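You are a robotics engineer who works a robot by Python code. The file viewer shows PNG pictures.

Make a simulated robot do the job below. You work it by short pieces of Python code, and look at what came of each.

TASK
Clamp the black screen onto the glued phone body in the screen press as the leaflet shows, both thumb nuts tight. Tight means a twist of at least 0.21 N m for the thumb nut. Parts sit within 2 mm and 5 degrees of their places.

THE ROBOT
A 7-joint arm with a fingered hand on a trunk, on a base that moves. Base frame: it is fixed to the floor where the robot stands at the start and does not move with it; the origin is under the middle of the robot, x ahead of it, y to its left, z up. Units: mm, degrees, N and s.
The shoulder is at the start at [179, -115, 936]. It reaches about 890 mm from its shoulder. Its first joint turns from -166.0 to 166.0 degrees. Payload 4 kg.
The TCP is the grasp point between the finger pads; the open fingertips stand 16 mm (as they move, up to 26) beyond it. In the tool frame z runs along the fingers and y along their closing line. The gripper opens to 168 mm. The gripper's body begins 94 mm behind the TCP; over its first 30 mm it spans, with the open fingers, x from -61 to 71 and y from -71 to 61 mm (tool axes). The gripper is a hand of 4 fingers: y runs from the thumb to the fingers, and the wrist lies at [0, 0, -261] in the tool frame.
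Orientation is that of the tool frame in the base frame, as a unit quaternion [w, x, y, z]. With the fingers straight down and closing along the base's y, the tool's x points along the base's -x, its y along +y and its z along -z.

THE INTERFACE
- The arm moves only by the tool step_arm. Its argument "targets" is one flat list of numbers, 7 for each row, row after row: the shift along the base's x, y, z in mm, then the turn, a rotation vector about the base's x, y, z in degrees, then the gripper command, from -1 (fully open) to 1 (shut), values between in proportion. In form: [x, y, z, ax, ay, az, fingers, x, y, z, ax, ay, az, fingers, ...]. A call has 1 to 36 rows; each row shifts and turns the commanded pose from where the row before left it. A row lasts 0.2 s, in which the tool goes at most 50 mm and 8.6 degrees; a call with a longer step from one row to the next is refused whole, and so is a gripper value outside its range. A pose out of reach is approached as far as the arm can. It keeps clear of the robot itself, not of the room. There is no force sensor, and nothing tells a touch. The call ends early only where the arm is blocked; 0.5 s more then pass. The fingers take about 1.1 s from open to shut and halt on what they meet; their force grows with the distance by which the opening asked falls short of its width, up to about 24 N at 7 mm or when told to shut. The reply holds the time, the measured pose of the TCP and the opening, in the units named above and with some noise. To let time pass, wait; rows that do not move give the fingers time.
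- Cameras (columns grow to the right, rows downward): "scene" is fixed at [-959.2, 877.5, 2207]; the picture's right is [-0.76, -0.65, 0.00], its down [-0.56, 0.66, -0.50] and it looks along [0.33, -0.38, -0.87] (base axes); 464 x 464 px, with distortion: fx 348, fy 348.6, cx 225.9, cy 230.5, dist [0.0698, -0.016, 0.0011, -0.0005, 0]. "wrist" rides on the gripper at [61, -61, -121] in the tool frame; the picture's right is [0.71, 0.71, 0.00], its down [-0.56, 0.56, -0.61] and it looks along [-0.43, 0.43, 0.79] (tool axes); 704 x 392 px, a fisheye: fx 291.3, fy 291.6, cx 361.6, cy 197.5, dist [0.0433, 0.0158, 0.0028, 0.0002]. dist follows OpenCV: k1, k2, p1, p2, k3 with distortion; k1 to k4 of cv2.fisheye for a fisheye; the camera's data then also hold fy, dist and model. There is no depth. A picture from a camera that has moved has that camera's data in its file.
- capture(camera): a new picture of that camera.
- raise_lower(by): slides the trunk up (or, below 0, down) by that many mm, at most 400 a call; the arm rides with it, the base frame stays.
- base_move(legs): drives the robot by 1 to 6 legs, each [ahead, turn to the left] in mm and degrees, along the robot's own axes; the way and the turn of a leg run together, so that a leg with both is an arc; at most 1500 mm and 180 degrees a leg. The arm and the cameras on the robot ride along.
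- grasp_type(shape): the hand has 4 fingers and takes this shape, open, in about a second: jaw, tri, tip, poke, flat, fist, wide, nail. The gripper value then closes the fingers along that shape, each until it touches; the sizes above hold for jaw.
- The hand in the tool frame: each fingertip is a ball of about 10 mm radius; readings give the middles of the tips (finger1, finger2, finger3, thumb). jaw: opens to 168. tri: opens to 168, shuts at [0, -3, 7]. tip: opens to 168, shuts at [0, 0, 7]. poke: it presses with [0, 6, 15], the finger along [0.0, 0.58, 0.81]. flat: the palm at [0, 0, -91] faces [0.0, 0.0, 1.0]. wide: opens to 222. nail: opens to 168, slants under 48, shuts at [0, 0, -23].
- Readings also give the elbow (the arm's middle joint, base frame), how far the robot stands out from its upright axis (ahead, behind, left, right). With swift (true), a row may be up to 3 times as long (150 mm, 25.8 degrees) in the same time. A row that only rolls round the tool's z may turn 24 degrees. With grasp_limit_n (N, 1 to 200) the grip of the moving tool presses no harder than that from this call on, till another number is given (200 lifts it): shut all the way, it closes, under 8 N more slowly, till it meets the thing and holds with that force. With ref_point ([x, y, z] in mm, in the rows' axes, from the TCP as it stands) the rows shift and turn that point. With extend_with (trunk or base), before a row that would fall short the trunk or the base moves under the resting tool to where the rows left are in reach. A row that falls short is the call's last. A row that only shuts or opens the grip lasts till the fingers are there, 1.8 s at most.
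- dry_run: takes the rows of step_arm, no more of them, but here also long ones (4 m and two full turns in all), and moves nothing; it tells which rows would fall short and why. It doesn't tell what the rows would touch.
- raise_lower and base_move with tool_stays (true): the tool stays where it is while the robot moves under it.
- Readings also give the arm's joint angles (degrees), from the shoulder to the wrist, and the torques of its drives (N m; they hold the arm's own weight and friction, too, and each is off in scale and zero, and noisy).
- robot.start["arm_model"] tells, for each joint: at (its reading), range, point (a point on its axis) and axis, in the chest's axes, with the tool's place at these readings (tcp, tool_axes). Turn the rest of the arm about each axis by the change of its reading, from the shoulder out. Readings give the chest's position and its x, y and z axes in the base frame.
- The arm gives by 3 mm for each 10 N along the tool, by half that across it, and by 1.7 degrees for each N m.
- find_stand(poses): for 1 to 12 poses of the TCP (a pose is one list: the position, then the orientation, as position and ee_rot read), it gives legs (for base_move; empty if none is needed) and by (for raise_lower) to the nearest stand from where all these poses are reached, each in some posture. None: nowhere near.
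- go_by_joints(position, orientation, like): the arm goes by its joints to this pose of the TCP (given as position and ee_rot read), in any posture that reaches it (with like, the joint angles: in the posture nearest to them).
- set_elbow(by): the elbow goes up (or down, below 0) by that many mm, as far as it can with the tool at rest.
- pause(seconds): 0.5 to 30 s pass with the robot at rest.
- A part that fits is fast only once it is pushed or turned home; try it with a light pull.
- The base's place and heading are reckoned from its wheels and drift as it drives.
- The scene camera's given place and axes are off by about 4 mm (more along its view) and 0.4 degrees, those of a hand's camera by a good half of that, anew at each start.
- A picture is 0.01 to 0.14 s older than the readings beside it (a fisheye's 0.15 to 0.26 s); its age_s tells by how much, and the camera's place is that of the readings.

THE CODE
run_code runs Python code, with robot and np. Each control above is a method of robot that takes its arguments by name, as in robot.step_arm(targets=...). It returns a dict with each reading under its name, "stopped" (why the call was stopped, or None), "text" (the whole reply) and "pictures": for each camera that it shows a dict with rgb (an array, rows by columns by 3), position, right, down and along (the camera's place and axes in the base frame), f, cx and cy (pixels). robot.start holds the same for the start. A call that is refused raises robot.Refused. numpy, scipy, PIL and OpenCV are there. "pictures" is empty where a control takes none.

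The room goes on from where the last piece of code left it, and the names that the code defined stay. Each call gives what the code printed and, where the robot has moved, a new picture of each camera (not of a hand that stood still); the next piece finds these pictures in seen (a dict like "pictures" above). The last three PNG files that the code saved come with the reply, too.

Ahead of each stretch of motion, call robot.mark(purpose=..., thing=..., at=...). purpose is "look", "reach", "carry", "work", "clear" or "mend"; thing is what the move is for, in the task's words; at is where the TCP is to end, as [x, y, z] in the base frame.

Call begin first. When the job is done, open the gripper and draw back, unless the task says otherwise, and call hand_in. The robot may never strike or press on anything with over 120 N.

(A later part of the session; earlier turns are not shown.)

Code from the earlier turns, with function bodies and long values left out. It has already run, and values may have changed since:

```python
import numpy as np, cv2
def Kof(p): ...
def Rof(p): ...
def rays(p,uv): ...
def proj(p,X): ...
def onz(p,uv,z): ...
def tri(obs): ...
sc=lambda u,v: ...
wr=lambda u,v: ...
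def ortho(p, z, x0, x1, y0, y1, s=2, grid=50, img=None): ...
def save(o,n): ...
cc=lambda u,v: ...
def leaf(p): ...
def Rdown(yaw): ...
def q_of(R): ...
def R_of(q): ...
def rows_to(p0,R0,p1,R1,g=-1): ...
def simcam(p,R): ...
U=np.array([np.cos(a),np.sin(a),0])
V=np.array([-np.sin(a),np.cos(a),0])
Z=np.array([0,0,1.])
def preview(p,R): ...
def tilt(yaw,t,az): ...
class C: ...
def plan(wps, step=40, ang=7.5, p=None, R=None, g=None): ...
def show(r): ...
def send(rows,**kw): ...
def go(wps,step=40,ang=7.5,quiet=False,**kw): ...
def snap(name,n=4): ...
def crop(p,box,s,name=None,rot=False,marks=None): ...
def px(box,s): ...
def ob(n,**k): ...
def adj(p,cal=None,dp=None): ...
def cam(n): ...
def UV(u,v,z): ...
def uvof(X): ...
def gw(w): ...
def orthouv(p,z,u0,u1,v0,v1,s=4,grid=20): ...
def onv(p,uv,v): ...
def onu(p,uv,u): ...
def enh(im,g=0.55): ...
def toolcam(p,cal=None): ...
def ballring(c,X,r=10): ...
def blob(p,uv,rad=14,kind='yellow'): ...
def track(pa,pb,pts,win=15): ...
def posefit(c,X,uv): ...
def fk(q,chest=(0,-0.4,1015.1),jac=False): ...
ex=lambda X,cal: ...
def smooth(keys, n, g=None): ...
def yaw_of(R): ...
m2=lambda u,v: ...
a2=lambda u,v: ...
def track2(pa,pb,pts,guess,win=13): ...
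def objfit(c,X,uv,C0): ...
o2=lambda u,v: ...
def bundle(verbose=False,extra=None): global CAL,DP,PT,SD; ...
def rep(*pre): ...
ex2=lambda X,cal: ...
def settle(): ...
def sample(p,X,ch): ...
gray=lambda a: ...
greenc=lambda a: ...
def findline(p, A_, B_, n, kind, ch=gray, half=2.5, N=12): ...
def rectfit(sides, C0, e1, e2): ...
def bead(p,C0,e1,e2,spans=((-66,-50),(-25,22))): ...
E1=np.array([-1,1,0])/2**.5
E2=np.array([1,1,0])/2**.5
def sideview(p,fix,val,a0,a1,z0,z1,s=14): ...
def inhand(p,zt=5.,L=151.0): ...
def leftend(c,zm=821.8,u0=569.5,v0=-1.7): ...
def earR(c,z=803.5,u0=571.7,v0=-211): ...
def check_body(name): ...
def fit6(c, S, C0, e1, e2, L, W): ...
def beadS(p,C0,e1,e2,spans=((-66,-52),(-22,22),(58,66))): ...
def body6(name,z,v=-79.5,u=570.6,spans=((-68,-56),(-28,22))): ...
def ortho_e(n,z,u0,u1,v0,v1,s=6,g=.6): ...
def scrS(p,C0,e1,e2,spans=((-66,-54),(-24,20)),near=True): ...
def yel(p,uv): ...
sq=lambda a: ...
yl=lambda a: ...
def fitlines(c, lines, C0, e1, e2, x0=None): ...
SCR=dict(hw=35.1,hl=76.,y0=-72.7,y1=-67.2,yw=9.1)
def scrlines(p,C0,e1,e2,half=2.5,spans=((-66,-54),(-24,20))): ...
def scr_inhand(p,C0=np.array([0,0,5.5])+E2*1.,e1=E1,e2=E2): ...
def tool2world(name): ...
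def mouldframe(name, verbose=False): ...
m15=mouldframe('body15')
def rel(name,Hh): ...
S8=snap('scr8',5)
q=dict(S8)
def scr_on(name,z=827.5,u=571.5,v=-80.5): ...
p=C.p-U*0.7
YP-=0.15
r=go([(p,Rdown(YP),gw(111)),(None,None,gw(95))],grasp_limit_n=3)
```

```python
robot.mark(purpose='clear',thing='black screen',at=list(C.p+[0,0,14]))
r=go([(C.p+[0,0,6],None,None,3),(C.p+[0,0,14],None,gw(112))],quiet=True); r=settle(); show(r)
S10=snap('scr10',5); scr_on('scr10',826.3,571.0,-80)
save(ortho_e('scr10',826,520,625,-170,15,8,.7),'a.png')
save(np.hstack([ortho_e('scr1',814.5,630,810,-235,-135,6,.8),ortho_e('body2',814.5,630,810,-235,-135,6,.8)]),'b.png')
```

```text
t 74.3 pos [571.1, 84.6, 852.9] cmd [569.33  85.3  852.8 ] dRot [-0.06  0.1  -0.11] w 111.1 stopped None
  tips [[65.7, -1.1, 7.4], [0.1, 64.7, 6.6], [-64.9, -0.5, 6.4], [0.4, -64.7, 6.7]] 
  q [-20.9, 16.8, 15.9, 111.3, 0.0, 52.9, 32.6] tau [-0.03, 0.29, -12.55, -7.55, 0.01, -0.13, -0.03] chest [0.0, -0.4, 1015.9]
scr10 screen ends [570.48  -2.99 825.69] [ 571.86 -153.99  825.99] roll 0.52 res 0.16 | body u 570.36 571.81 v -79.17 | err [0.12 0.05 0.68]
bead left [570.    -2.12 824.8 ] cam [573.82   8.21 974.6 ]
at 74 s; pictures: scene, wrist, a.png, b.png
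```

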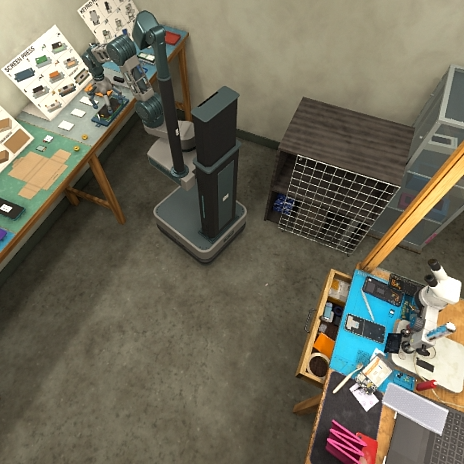

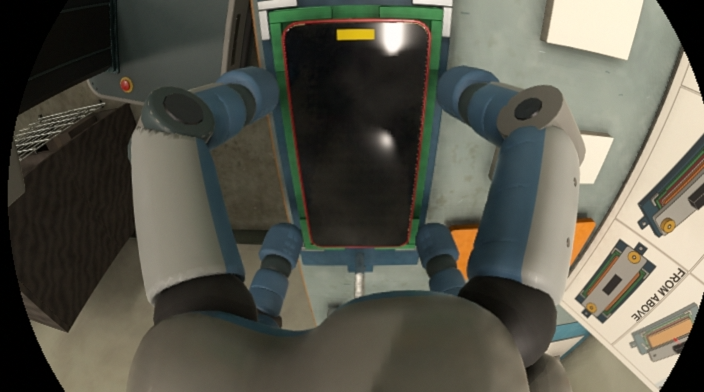

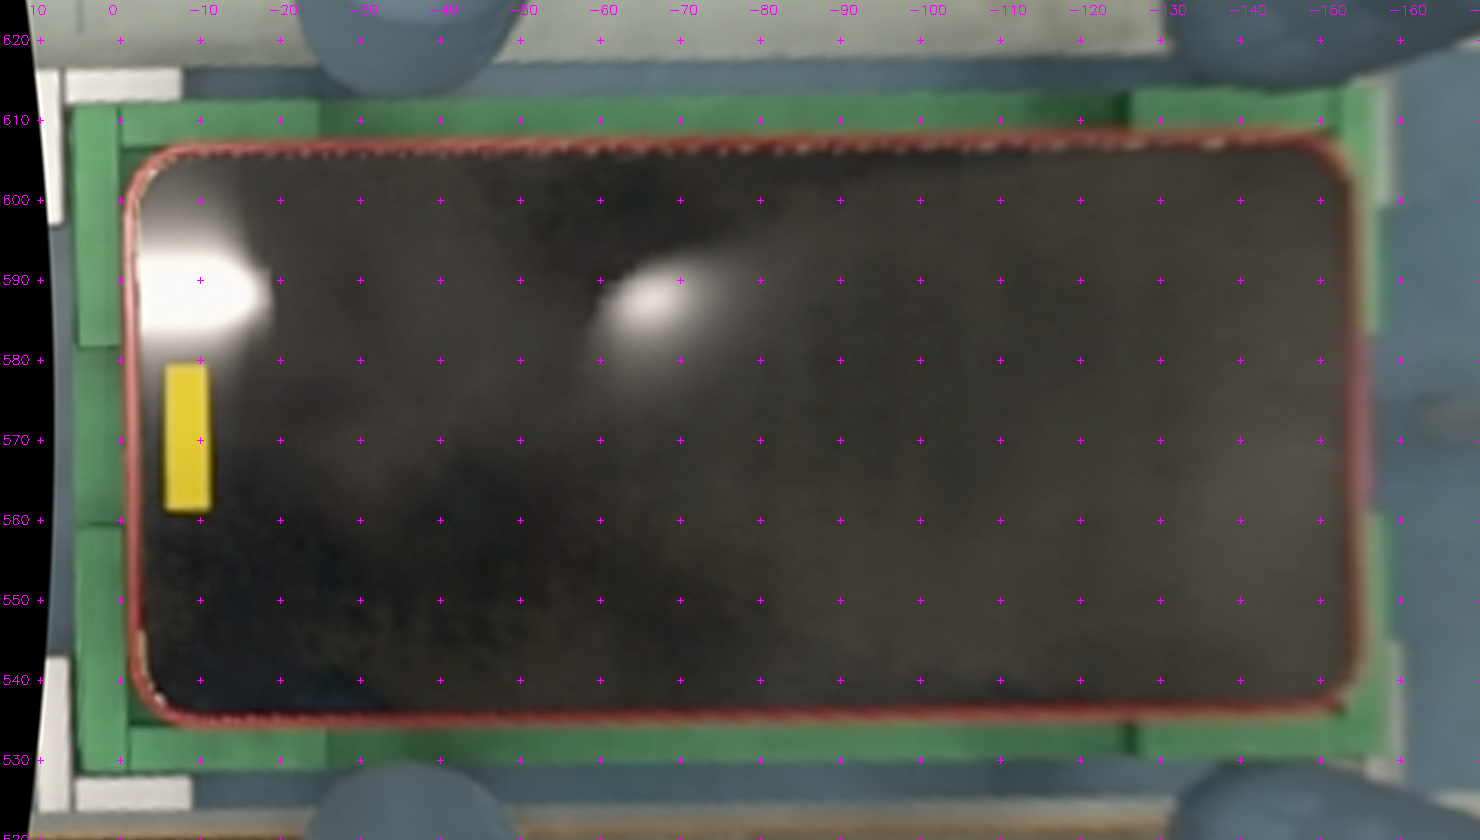

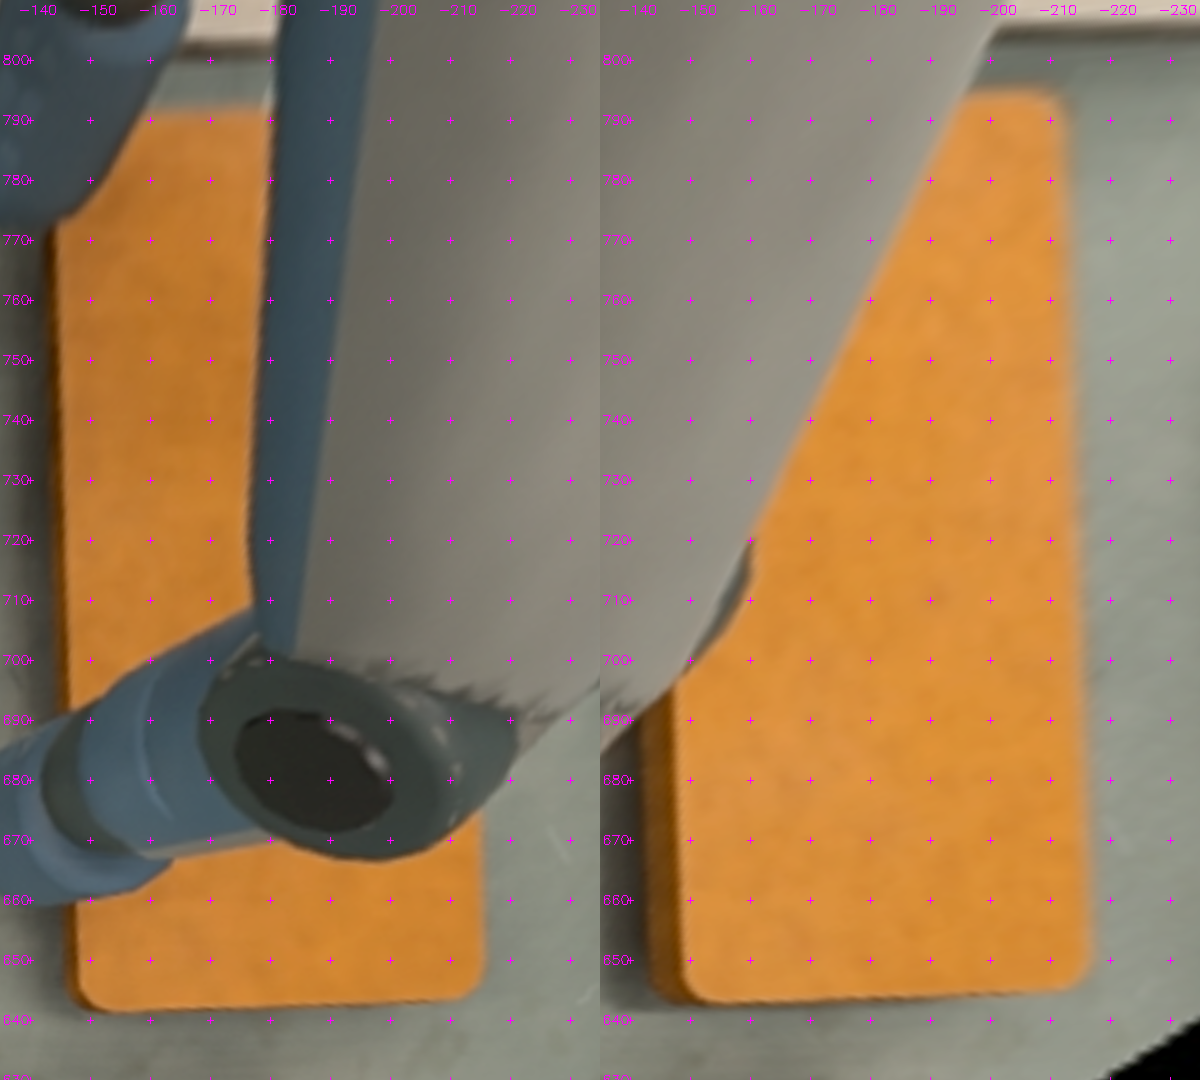

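```python
YO=18.1-45
po=UV(717.8,-180.0,838)+[0.2,0.2,0]
robot.mark(purpose='reach',thing='orange pad',at=list(po))
y0=yaw_of(C.R); p0=C.p.copy()
wp=smooth([(0,p0,y0),(0.14,p0+[3,0,24],y0+6),(0.5,UV(645,-128,888),y0+50),(0.8,po+[-6,3,25],YO-6),(0.92,po+[0,0,6],YO),(1,po,YO)],16,g=([0,1],[C.g,gw(116)]))
r=go(wp,quiet=True); r=settle(); show(r)
O1=snap('or1',5)
org=lambda a:a[...,0]-a[...,2]
def padS(p,C0,e1,e2,half=2.5,spans=((-66,-56),(-22,18))):
    S={}
    for sg,k in((1,'+'),(-1,'-')):
        kind='down' if sg>0 else 'up'
        S['a'+k]=findline(p,C0+e1*75*sg-e2*24,C0+e1*75*sg+e2*24,e1,kind,org,half+1)
        S['b'+k]=np.vstack([findline(p,C0+e2*34*sg+e1*a,C0+e2*34*sg+e1*b,e2,kind,org,half,8) for a,b in spans])
    return S
t=np.radians(1.7); e1=U*np.cos(t)+V*np.sin(t); e2=np.cross(Z,e1); C0=UV(717.8,-180,814.3)
rr=rectfit(padS(cam('or1'),C0,e1,e2),C0,e1,e2); print(uvof(rr[0]),rr[1:])
R_,t_=tool2world('or1'); print('hand line',uvof(t_+R_@(E2*1.0)),np.degrees(np.arctan2((R_@E1)@V,(R_@E1)@U)))
crop(O1,(0,0,300,270),5,'a.png')
```

```text
t 78.8 pos [739.8, 29.2, 838.9] cmd [739.62  30.19 838.  ] dRot [ 0.11 -0.03  0.08] w 114.0 stopped None
  tips [[65.9, 0.0, 6.9], [0.3, 67.2, 7.0], [-65.3, 0.2, 6.8], [-0.1, -66.9, 6.0]] 
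  q [-1.9, -0.5, 52.2, 54.6, -0.6, 73.1, -60.1] tau [-0.13, 0.4, -20.28, -8.53, 0.02, -0.11, 0.01] chest [0.9, 0.7, 1016.0]
[ 718.07 -181.37  814.3 ] (np.float64(0.19495956209644563), array([149.42,  67.63]), np.float64(0.03159301738021014))
hand line [ 718.3  -179.99  837.74] 1.8184793965188073
at 79 s; pictures: scene, wrist, a.png
```

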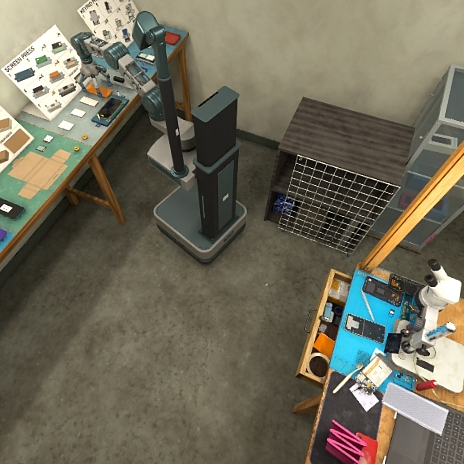

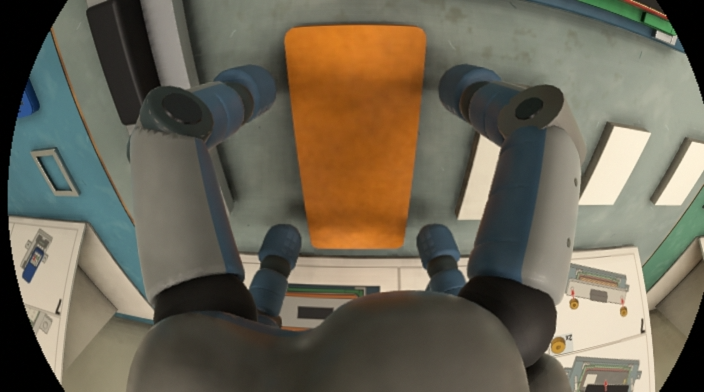

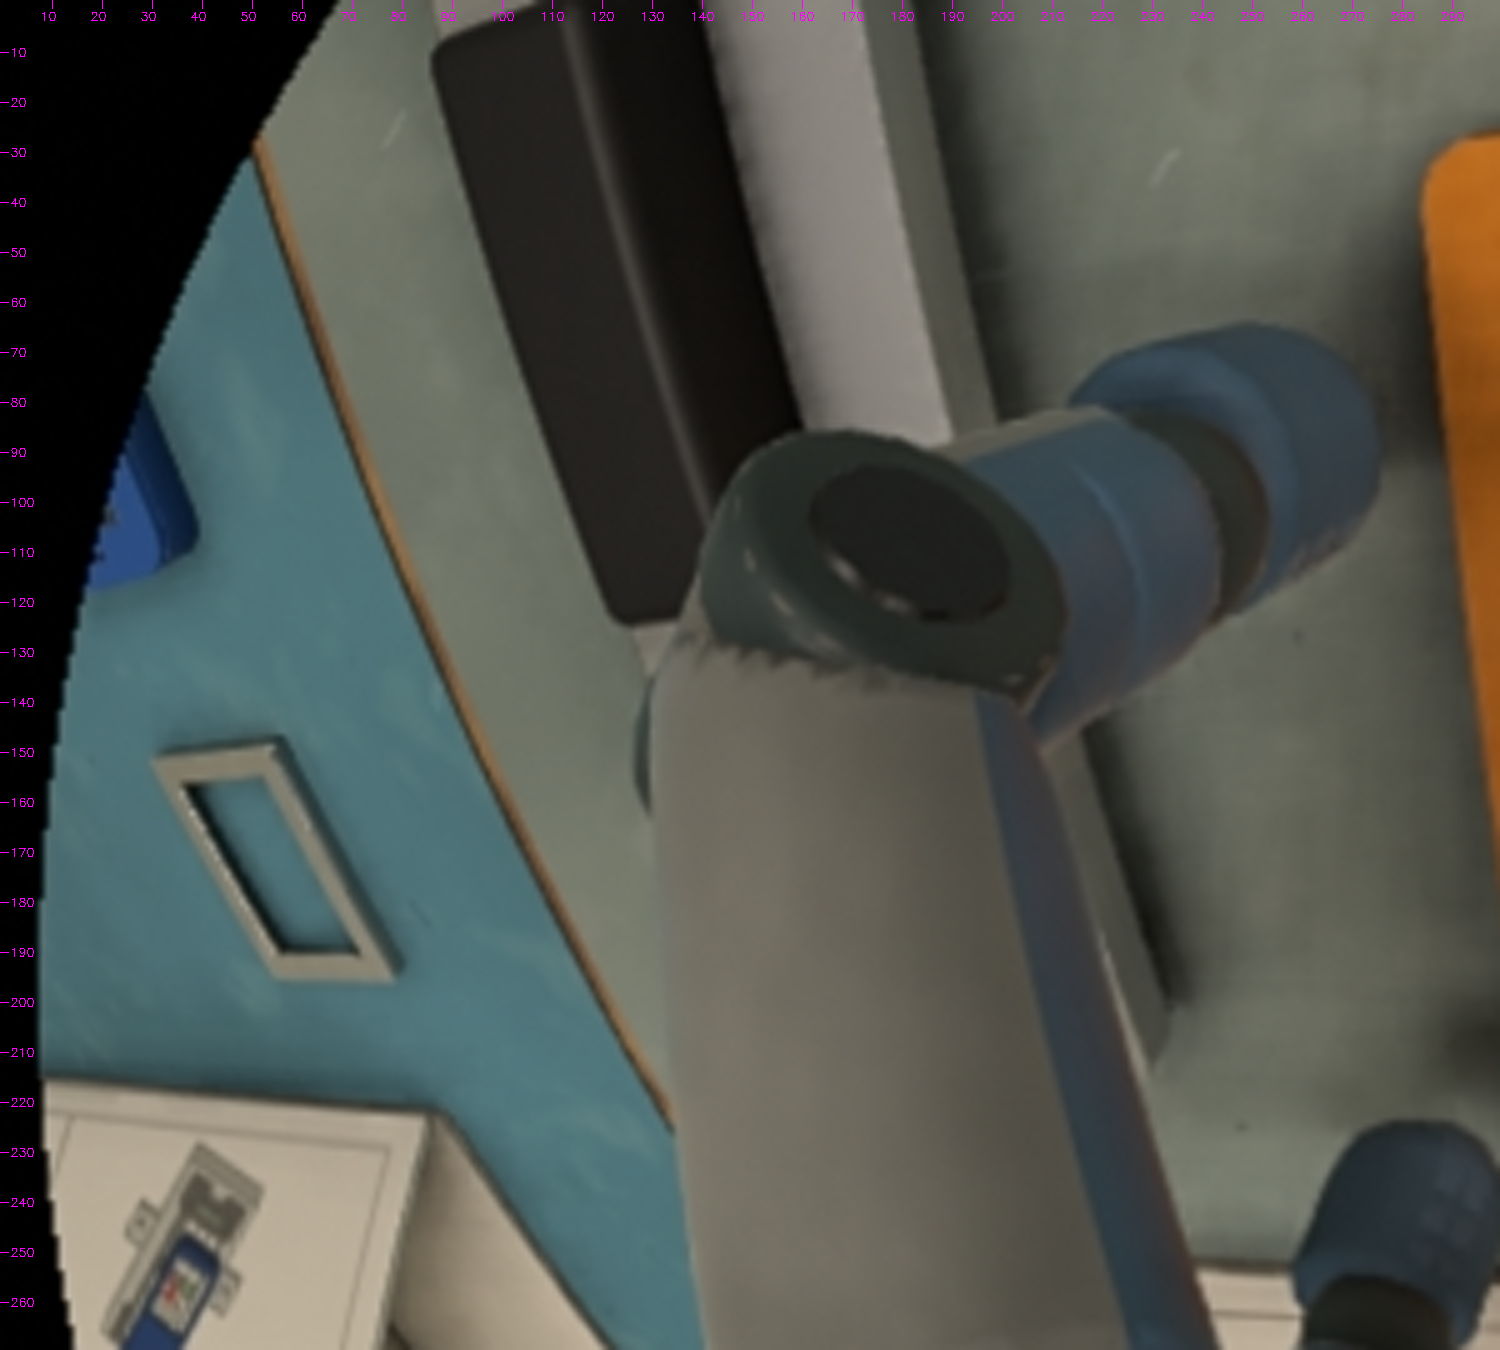

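```python
p2=C.p-V*1.2; p2[2]=819.2
robot.mark(purpose='reach',thing='orange pad',at=list(p2))
r=go([(p2+[0,0,4],None,None,8),(p2,None,None,2),(None,None,gw(108)),(None,None,gw(87))],grasp_limit_n=11)
O2=snap('or2',3)
def pad_inhand(p,C0=np.array([0,0,5.])+E2*1.,e1=E1,e2=E2):
    c=toolcam(p)
    for h in(2.5,1.5):
        S=padS(c,C0,e1,e2,h); C0,e1,e2,x,res=fit6(c,S,C0,e1,e2,149.6,67.7)
    print('along %.2f across %.2f z %.2f yaw %.2f pitch %.2f roll %.2f res %.2f'%(C0@E1,C0@E2,C0[2],np.degrees(e1@E2),np.degrees(e1[2]),np.degrees(e2[2]),res))
    return C0,e1,e2
pad_inhand(O2)
robot.mark(purpose='carry',thing='orange pad',at=list(UV(571,-79.6,842)))
r=go([(C.p+[0,0,10],None,None,5),(C.p+[0,0,20]-U*2,None,None,10)])
O3=snap('or3',3); HP=pad_inhand(O3)
```

```text
t 81.1 pos [739.6, 28.8, 819.9] cmd [739.96  29.04 819.2 ] dRot [ 0.11 -0.03  0.08] w 94.0 stopped None
  tips [[55.5, -0.2, 6.8], [-0.2, 58.1, 7.2], [-57.4, -0.1, 7.3], [-0.2, -56.6, 5.4]] 
  q [-1.8, -0.6, 53.4, 56.1, -0.5, 70.4, -60.3] tau [0.12, 0.45, -20.17, -8.76, 0.02, -0.08, -0.03] chest [0.9, 0.7, 1016.0]
along -0.57 across 0.97 z 5.32 yaw 0.31 pitch 0.44 roll 0.04 res 0.03
t 82.4 pos [738.4, 27.9, 838.7] cmd [738.04  28.47 839.2 ] dRot [ 0.11 -0.03  0.08] w 94.0 stopped None
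  tips [[55.5, -0.2, 6.8], [-0.2, 58.1, 7.2], [-57.4, -0.1, 7.3], [-0.2, -56.6, 5.4]] 
  q [-1.8, -0.6, 51.7, 55.4, -0.6, 72.8, -60.3] tau [-0.1, 0.46, -20.06, -9.06, 0.02, -0.03, -0.01] chest [0.9, 0.7, 1016.0]
along -0.64 across 0.93 z 5.37 yaw 0.26 pitch 0.36 roll 0.01 res 0.03
at 82 s; pictures: scene, wrist
```

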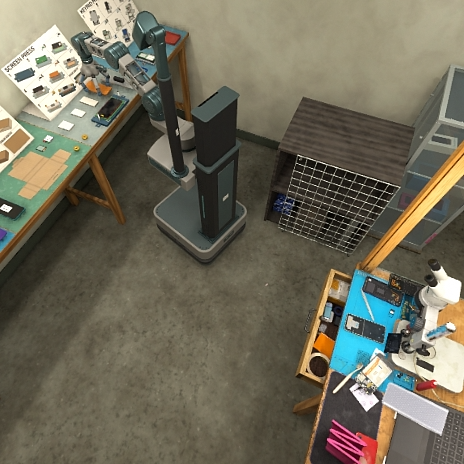

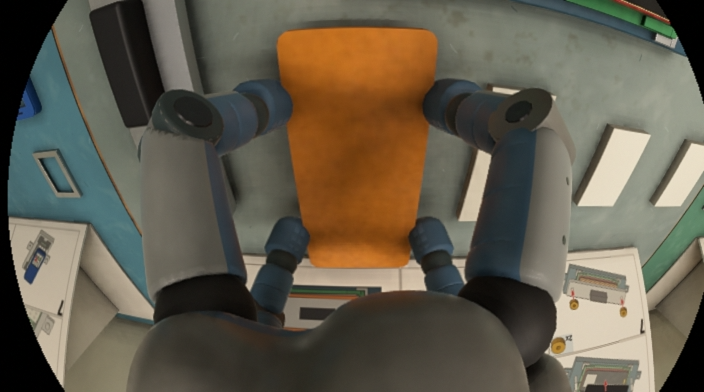

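```python
YP=-118.3
pp=np.array([569.6,85.75,842.5])-V*1.5
robot.mark(purpose='carry',thing='orange pad',at=list(pp))
y0=yaw_of(C.R);p0=C.p.copy()
wp=smooth([(0,p0,y0),(0.15,p0-U*10+V*5+[0,0,25],y0-7),(0.45,UV(640,-122,888),y0-50),(0.72,pp+U*4-V*2+[0,0,36],YP+4),(0.83,pp+[0,0,17],YP),(0.94,pp+[0,0,3],YP),(1,pp,YP)],18)
r=go(wp,quiet=True); r=settle(); show(r)
O4=snap('or4',5); HP=pad_inhand(O4,*HP); e=rel('or4',HP)
q=dict(O4);q['rgb']=enh(O4['rgb'],.8);crop(q,(160,0,560,310),4,'a.png')
```

```text
t 88.0 pos [569.7, 83.5, 842.9] cmd [570.02  84.31 842.5 ] dRot [-0.16  0.04  0.31] w 94.1 stopped None
  tips [[55.5, -0.2, 6.8], [0.5, 58.0, 5.9], [-57.4, -0.1, 7.3], [-0.2, -56.6, 5.4]] 
  q [-20.4, 16.2, 16.8, 112.3, 0.3, 51.0, 32.1] tau [0.17, 0.32, -12.72, -7.59, -0.02, -0.08, 0.0] chest [0.9, 0.7, 1016.0]
along -0.86 across 0.99 z 5.01 yaw 0.22 pitch 0.41 roll 0.04 res 0.01
or4 [569.67  -2.33 572.26] held ends [569.55  -4.77 838.06] [ 571.93 -155.75  837.42] body u 569.76375 571.6138125 v -80.30333333333334
 error uL,uR,v [-0.21  0.32  0.05]
at 88 s; pictures: scene, wrist, a.png
```

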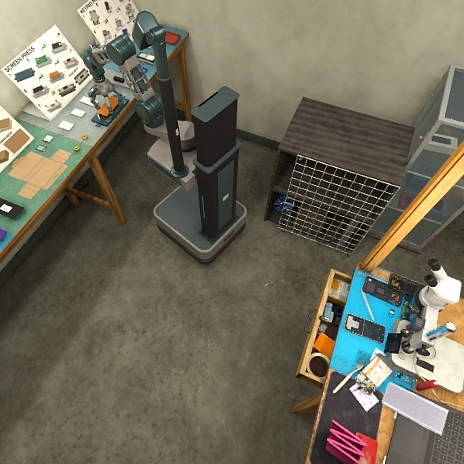

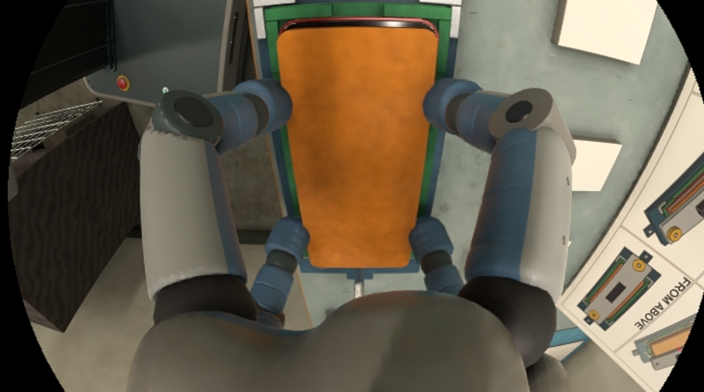

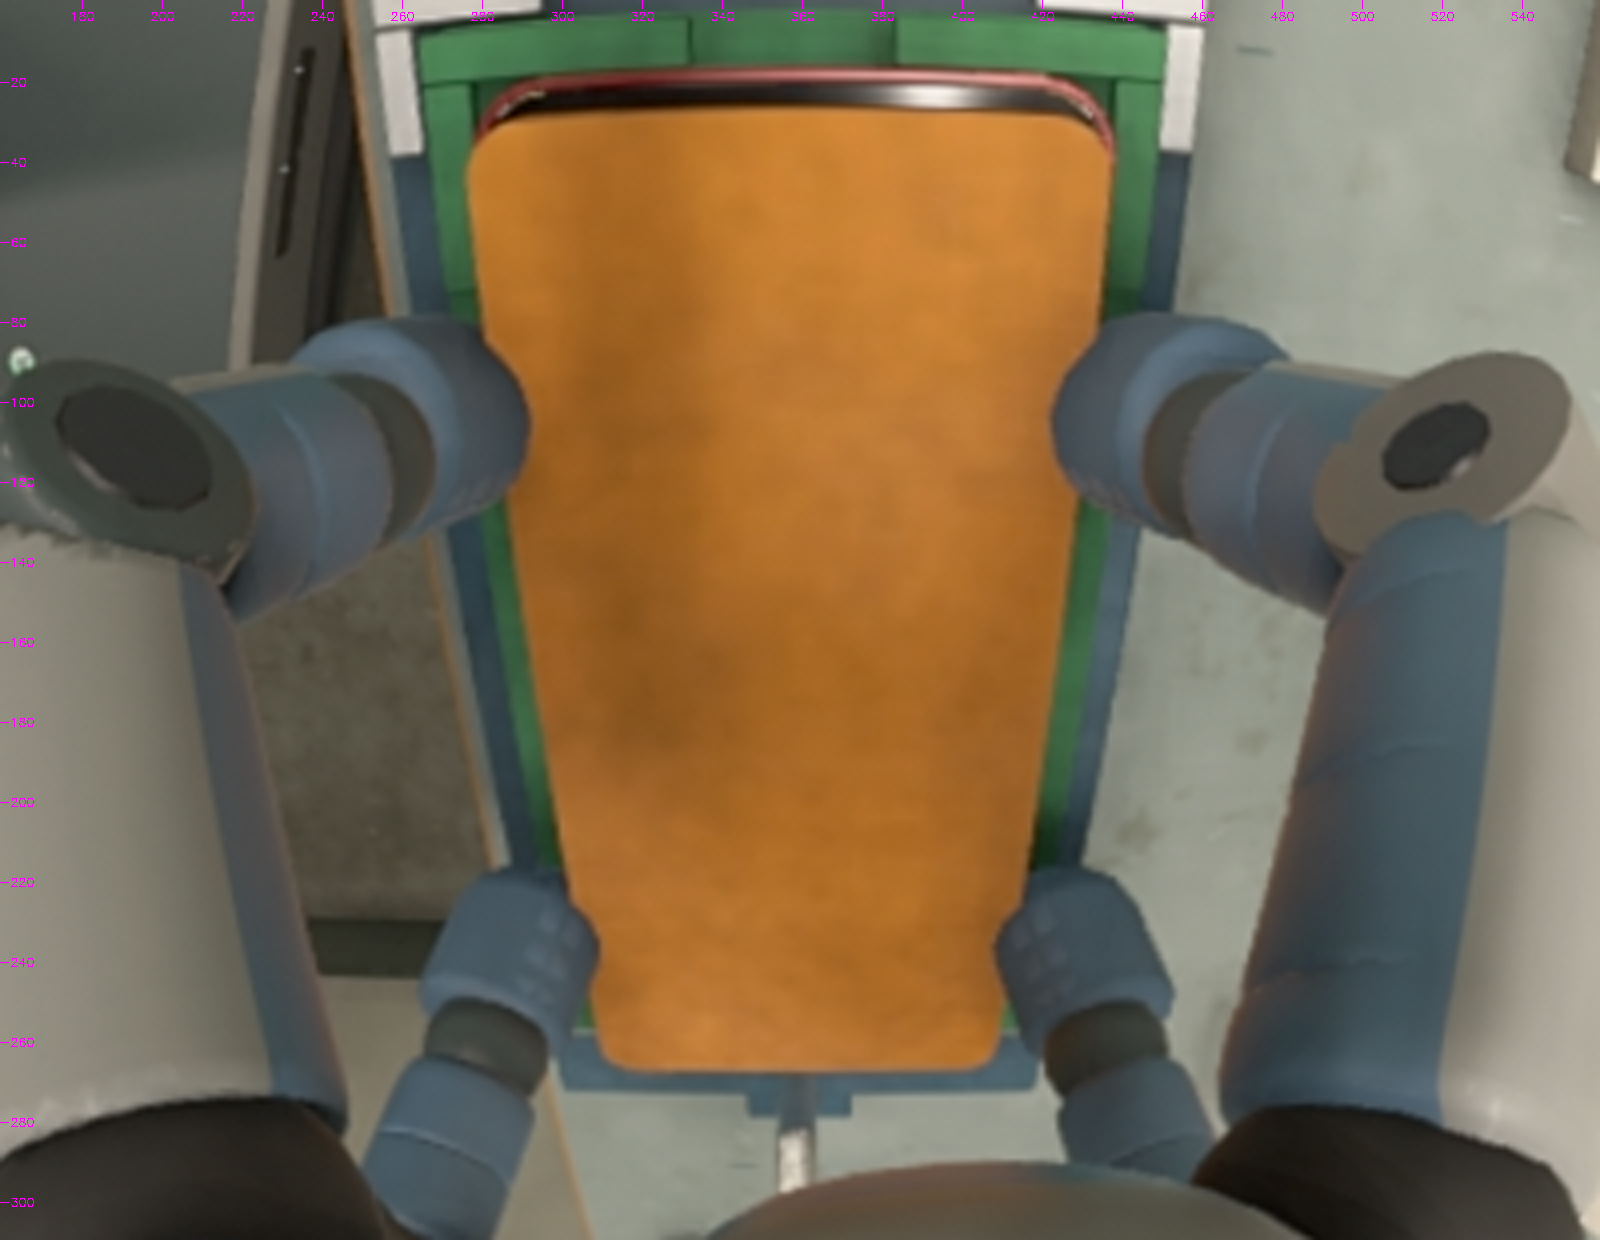

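```python
p=C.p.copy(); p[2]=839.4; YP-=0.15
robot.mark(purpose='carry',thing='orange pad',at=list(p))
r=go([(p,Rdown(YP),None,2)],quiet=True); r=settle(); show(r)
O5=snap('or5',5); HP=pad_inhand(O5,*HP); e=rel('or5',HP)
```

```text
t 89.4 pos [569.3, 84.3, 840.6] cmd [570.02  84.31 839.4 ] dRot [-0.16  0.04 -0.06] w 94.1 stopped None
  tips [[55.5, -0.2, 6.8], [0.5, 58.0, 5.9], [-57.2, 0.3, 5.9], [-0.2, -56.6, 5.4]] 
  q [-20.5, 16.2, 17.0, 112.4, 0.3, 50.6, 32.6] tau [-0.04, 0.29, -12.73, -7.53, -0.03, -0.08, -0.04] chest [0.9, 0.7, 1016.0]
along -0.90 across 1.07 z 4.76 yaw 0.35 pitch 0.56 roll 0.10 res 0.05
or5 [569.7   -2.45 572.24] held ends [570.3   -5.29 837.13] [ 571.59 -156.29  836.34] body u 569.78875 571.6068750000001 v -80.42
 error uL,uR,v [ 0.51 -0.01 -0.37]
at 89 s; pictures: scene, wrist
```

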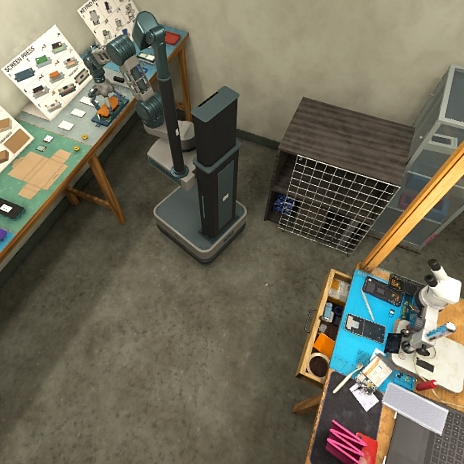

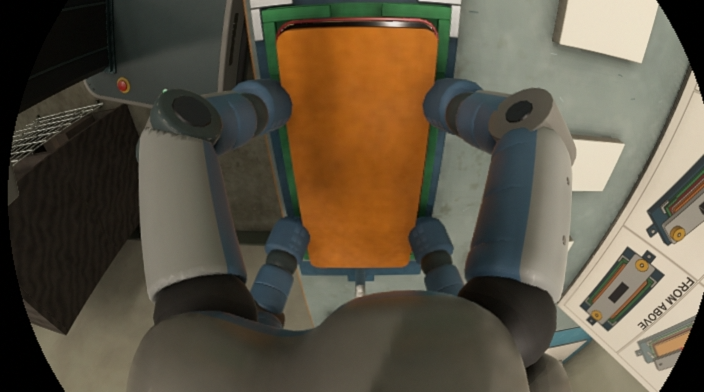

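```python
r=go([(C.p-[0,0,1.5],None,None)],quiet=True); r=settle(); show(r)
O6=snap('or6',5); HP=pad_inhand(O6,*HP); e=rel('or6',HP)
```

```text
t 90.6 pos [570.5, 83.9, 839.2] cmd [570.02  84.31 837.9 ] dRot [-0.16  0.04 -0.06] w 94.1 stopped None
  tips [[55.5, -0.2, 6.8], [0.5, 58.0, 5.9], [-57.2, 0.3, 5.9], [-0.2, -56.6, 5.4]] 
  q [-20.5, 16.2, 17.3, 112.4, 0.3, 50.3, 32.6] tau [-0.04, 0.48, -12.88, -7.39, -0.01, -0.08, -0.03] chest [0.8, 0.7, 1016.0]
along -0.97 across 0.93 z 4.32 yaw 0.33 pitch 0.87 roll 0.05 res 0.05
or6 [570.88  -2.25 573.58] held ends [571.54  -4.58 836.48] [ 572.78 -155.57  835.04] body u 570.97 572.8976250000001 v -80.22833333333334
 error uL,uR,v [ 0.57 -0.12  0.15]
at 91 s; pictures: scene, wrist
```

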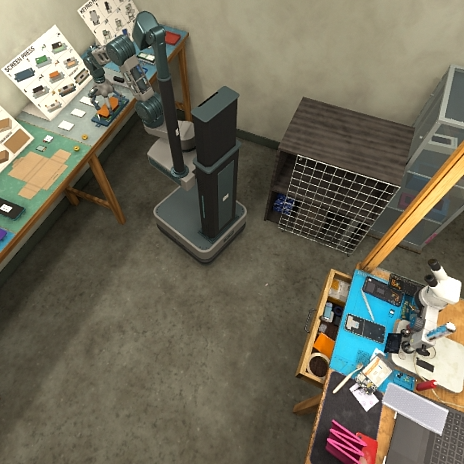

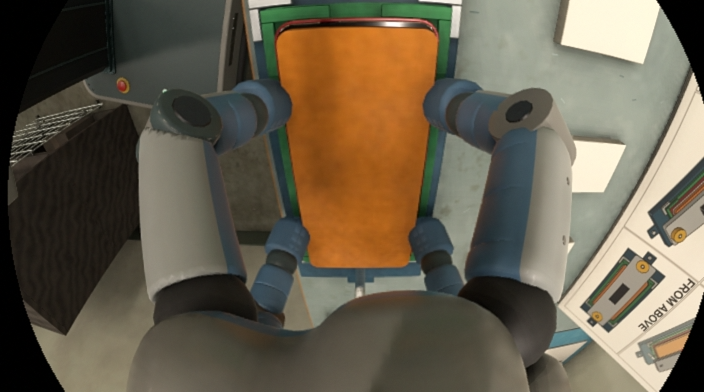

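```python
robot.mark(purpose='clear',thing='orange pad',at=list(C.p))
r=go([(C.p-[0,0,0.7],None,gw(91)),(None,None,gw(95)),(None,None,gw(99)),(None,None,gw(103)),(None,None,gw(112))],quiet=True); r=settle(); show(r)
O7=snap('or7',5); HP7=pad_inhand(O7,np.array([0,0,6.5])+E2*1,E1,E2); e=rel('or7',HP7)
save(ortho_e('or7',826,520,625,-170,15,8,.7),'a.png')
```

```text
t 93.0 pos [570.4, 84.4, 838.5] cmd [570.02  84.31 837.2 ] dRot [-0.16  0.04 -0.06] w 112.8 stopped None
  tips [[64.8, 0.2, 6.3], [0.9, 66.0, 7.3], [-65.2, -0.4, 7.0], [-0.2, -67.1, 6.9]] 
  q [-20.5, 16.2, 17.4, 112.5, 0.3, 50.1, 32.6] tau [-0.08, 0.25, -12.78, -7.21, -0.04, -0.11, 0.0] chest [0.8, 0.7, 1016.0]
along 0.81 across 0.95 z 5.44 yaw 0.13 pitch 0.54 roll 0.69 res 0.23
or7 [569.14  -0.6  571.57] held ends [570.21  -4.98 834.01] [ 570.74 -155.98  833.05] body u 569.2325 570.9639374999999 v -78.57416666666666
 error uL,uR,v [ 0.98 -0.22 -1.91]
at 93 s; pictures: scene, wrist, a.png
```

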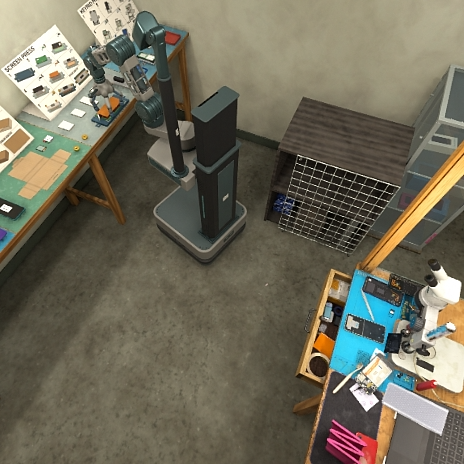

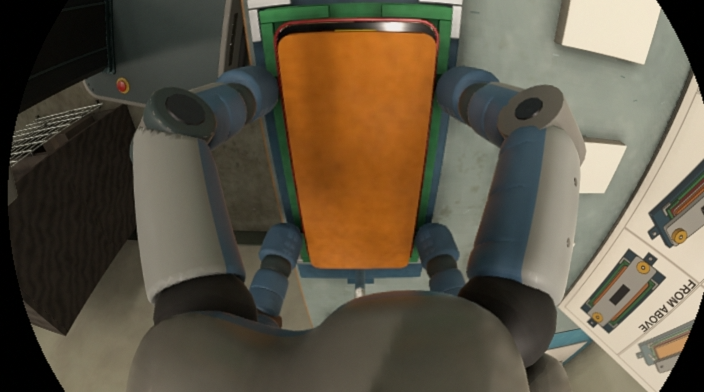

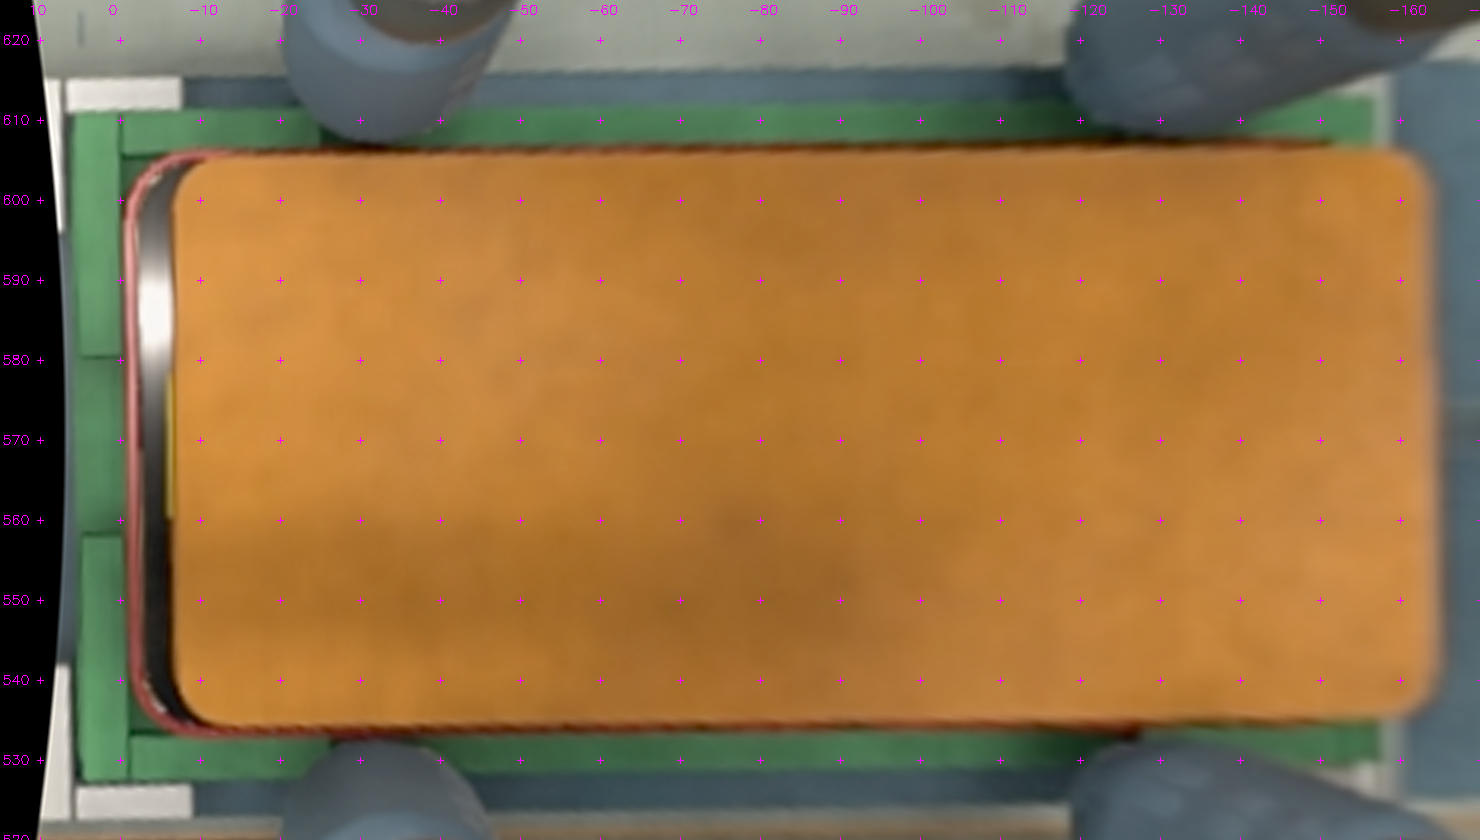

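```python
org=lambda a:np.minimum(a[...,0],1.55*a[...,1])-a[...,2]
robot.mark(purpose='mend',thing='orange pad',at=list(C.p+V*2))
r=go([(None,None,gw(94))],grasp_limit_n=4)
O8=snap('or8',5); HP8=pad_inhand(O8,*HP7); e=rel('or8',HP8)
crop(O8,(240,0,480,100),6,'a.png')
```

```text
t 94.0 pos [570.4, 84.4, 839.0] cmd [570.02  84.31 837.2 ] dRot [-0.16  0.04 -0.06] w 101.8 stopped None
  tips [[59.7, -0.6, 7.1], [-0.1, 59.8, 6.7], [-58.8, -0.3, 7.3], [-0.7, -61.2, 7.1]] 
  q [-20.5, 16.2, 17.4, 112.4, 0.3, 50.2, 32.6] tau [-0.1, 0.46, -12.32, -6.58, -0.03, -0.06, 0.01] chest [0.7, 0.7, 1016.0]
along 0.93 across 0.71 z 6.92 yaw 0.66 pitch 0.07 roll -0.01 res 0.06
or8 [569.08  -1.28 571.51] held ends [569.28  -5.21 832.4 ] [ 571.23 -156.2   832.68] body u 569.16375 570.89975 v -79.25333333333333
 error uL,uR,v [ 0.12  0.33 -1.45]
at 94 s; pictures: scene, wrist, a.png
```

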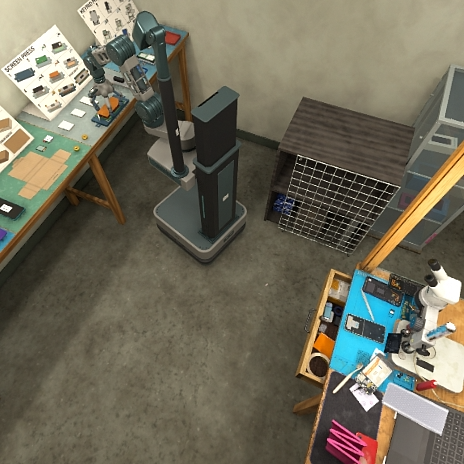

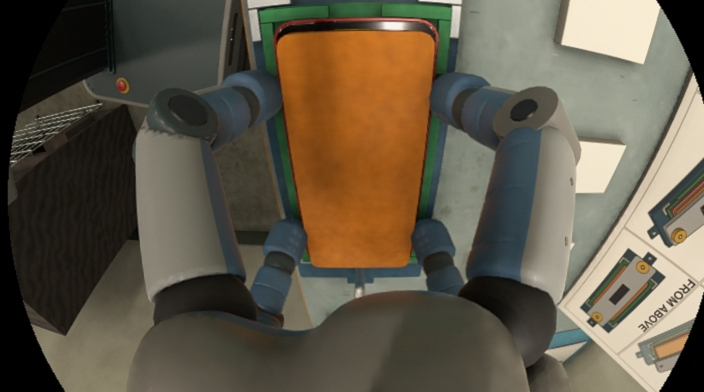

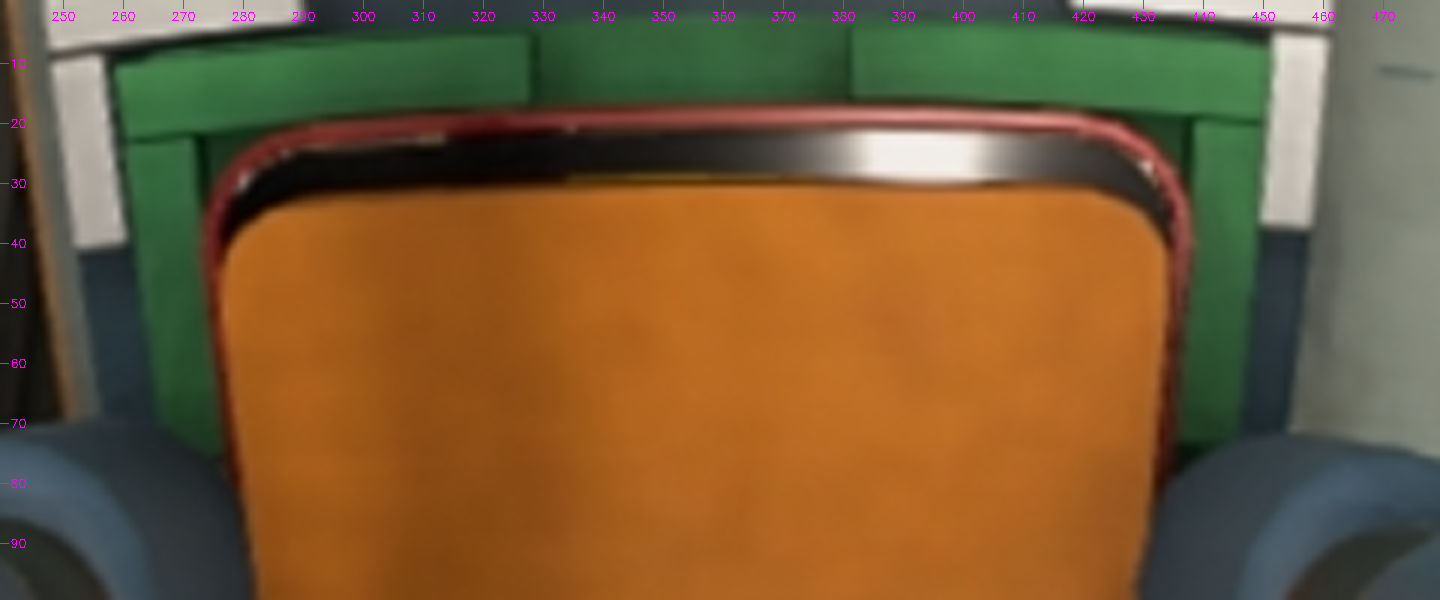

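```python
p=C.p.copy()
r=go([(p+[0,0,3],None,None),(p+[0,0,3]+V*1.9,None,None),(p+[0,0,1]+V*1.9,None,None)],quiet=True); r=settle(); show(r)
O9=snap('or9',5); HP9=pad_inhand(O9,*HP8); e=rel('or9',HP9)
crop(O9,(240,0,480,100),6,'a.png')
```

```text
t 95.5 pos [569.5, 85.2, 839.7] cmd [569.49  86.13 838.2 ] dRot [-0.1  -0.06 -0.11] w 98.7 stopped None
  tips [[58.6, -0.6, 6.8], [-0.2, 59.3, 7.4], [-58.7, -0.3, 6.9], [1.0, -59.4, 7.0]] 
  q [-20.6, 16.2, 17.1, 112.6, 0.2, 50.2, 32.8] tau [0.08, 0.52, -12.2, -6.91, -0.02, -0.02, -0.05] chest [0.8, 0.7, 1016.0]
along 0.72 across 0.70 z 5.94 yaw 0.56 pitch 0.94 roll 0.68 res 0.08
or9 [569.99  -1.8  572.24] held ends [569.94  -4.16 833.75] [ 571.46 -155.14  831.75] body u 570.07625 571.6845000000001 v -79.77416666666666
 error uL,uR,v [-0.14 -0.22  0.12]
at 96 s; pictures: scene, wrist, a.png
```

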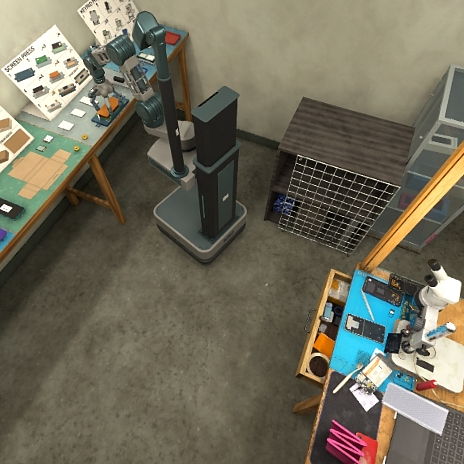

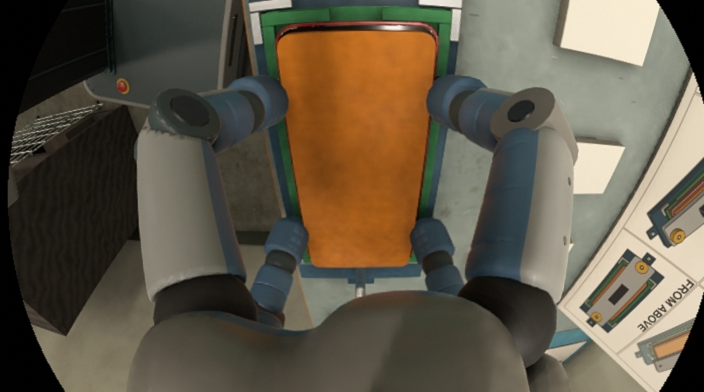

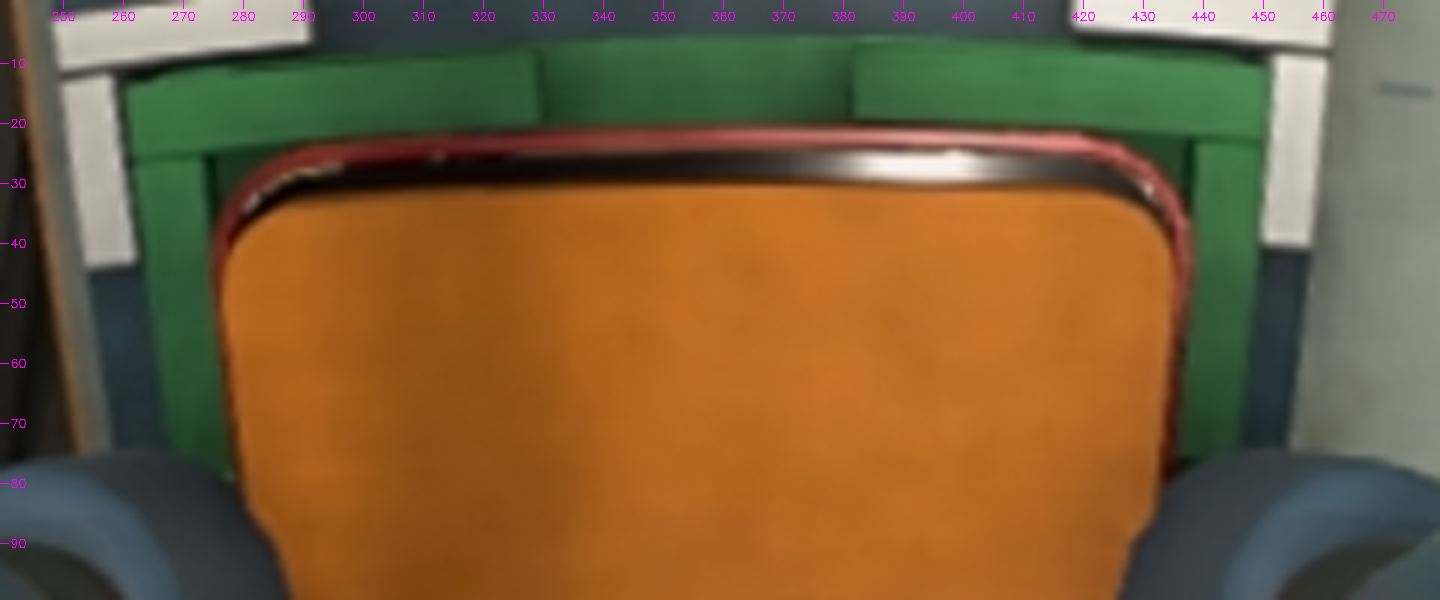

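```python
robot.mark(purpose='clear',thing='orange pad',at=list(C.p))
r=go([(None,None,gw(120))],quiet=True); r=settle(); show(r)
O10=snap('or10',5); HP10=pad_inhand(O10,*HP8); e=rel('or10',HP10)
crop(O10,(240,0,480,100),6,'a.png')
save(np.hstack([ortho_e('mid',818,520,790,-345,-245,4.5,.8),ortho_e('or1',818,520,790,-345,-245,4.5,.8),ortho_e('scr1',818,520,790,-345,-245,4.5,.8)]),'b.png')
```

```text
t 97.2 pos [569.5, 85.2, 839.4] cmd [569.49  86.13 838.2 ] dRot [-0.16  0.04 -0.06] w 121.1 stopped None
  tips [[70.0, 0.1, 6.8], [-0.2, 70.3, 7.0], [-69.9, -0.1, 6.6], [0.6, -70.4, 5.6]] 
  q [-20.6, 16.2, 17.2, 112.6, 0.3, 50.2, 32.8] tau [0.04, 0.52, -12.74, -7.29, 0.0, -0.09, -0.02] chest [0.8, 0.7, 1016.0]
along 0.98 across 0.52 z 6.95 yaw 0.06 pitch 0.20 roll 0.59 res 0.13
or10 [570.14  -1.57 572.18] held ends [570.37  -4.48 831.46] [ 570.63 -155.48  831.48] body u 570.22625 571.6748125000001 v -79.54083333333332
 error uL,uR,v [ 0.15 -1.05 -0.44]
at 97 s; pictures: scene, wrist, a.png, b.png
```

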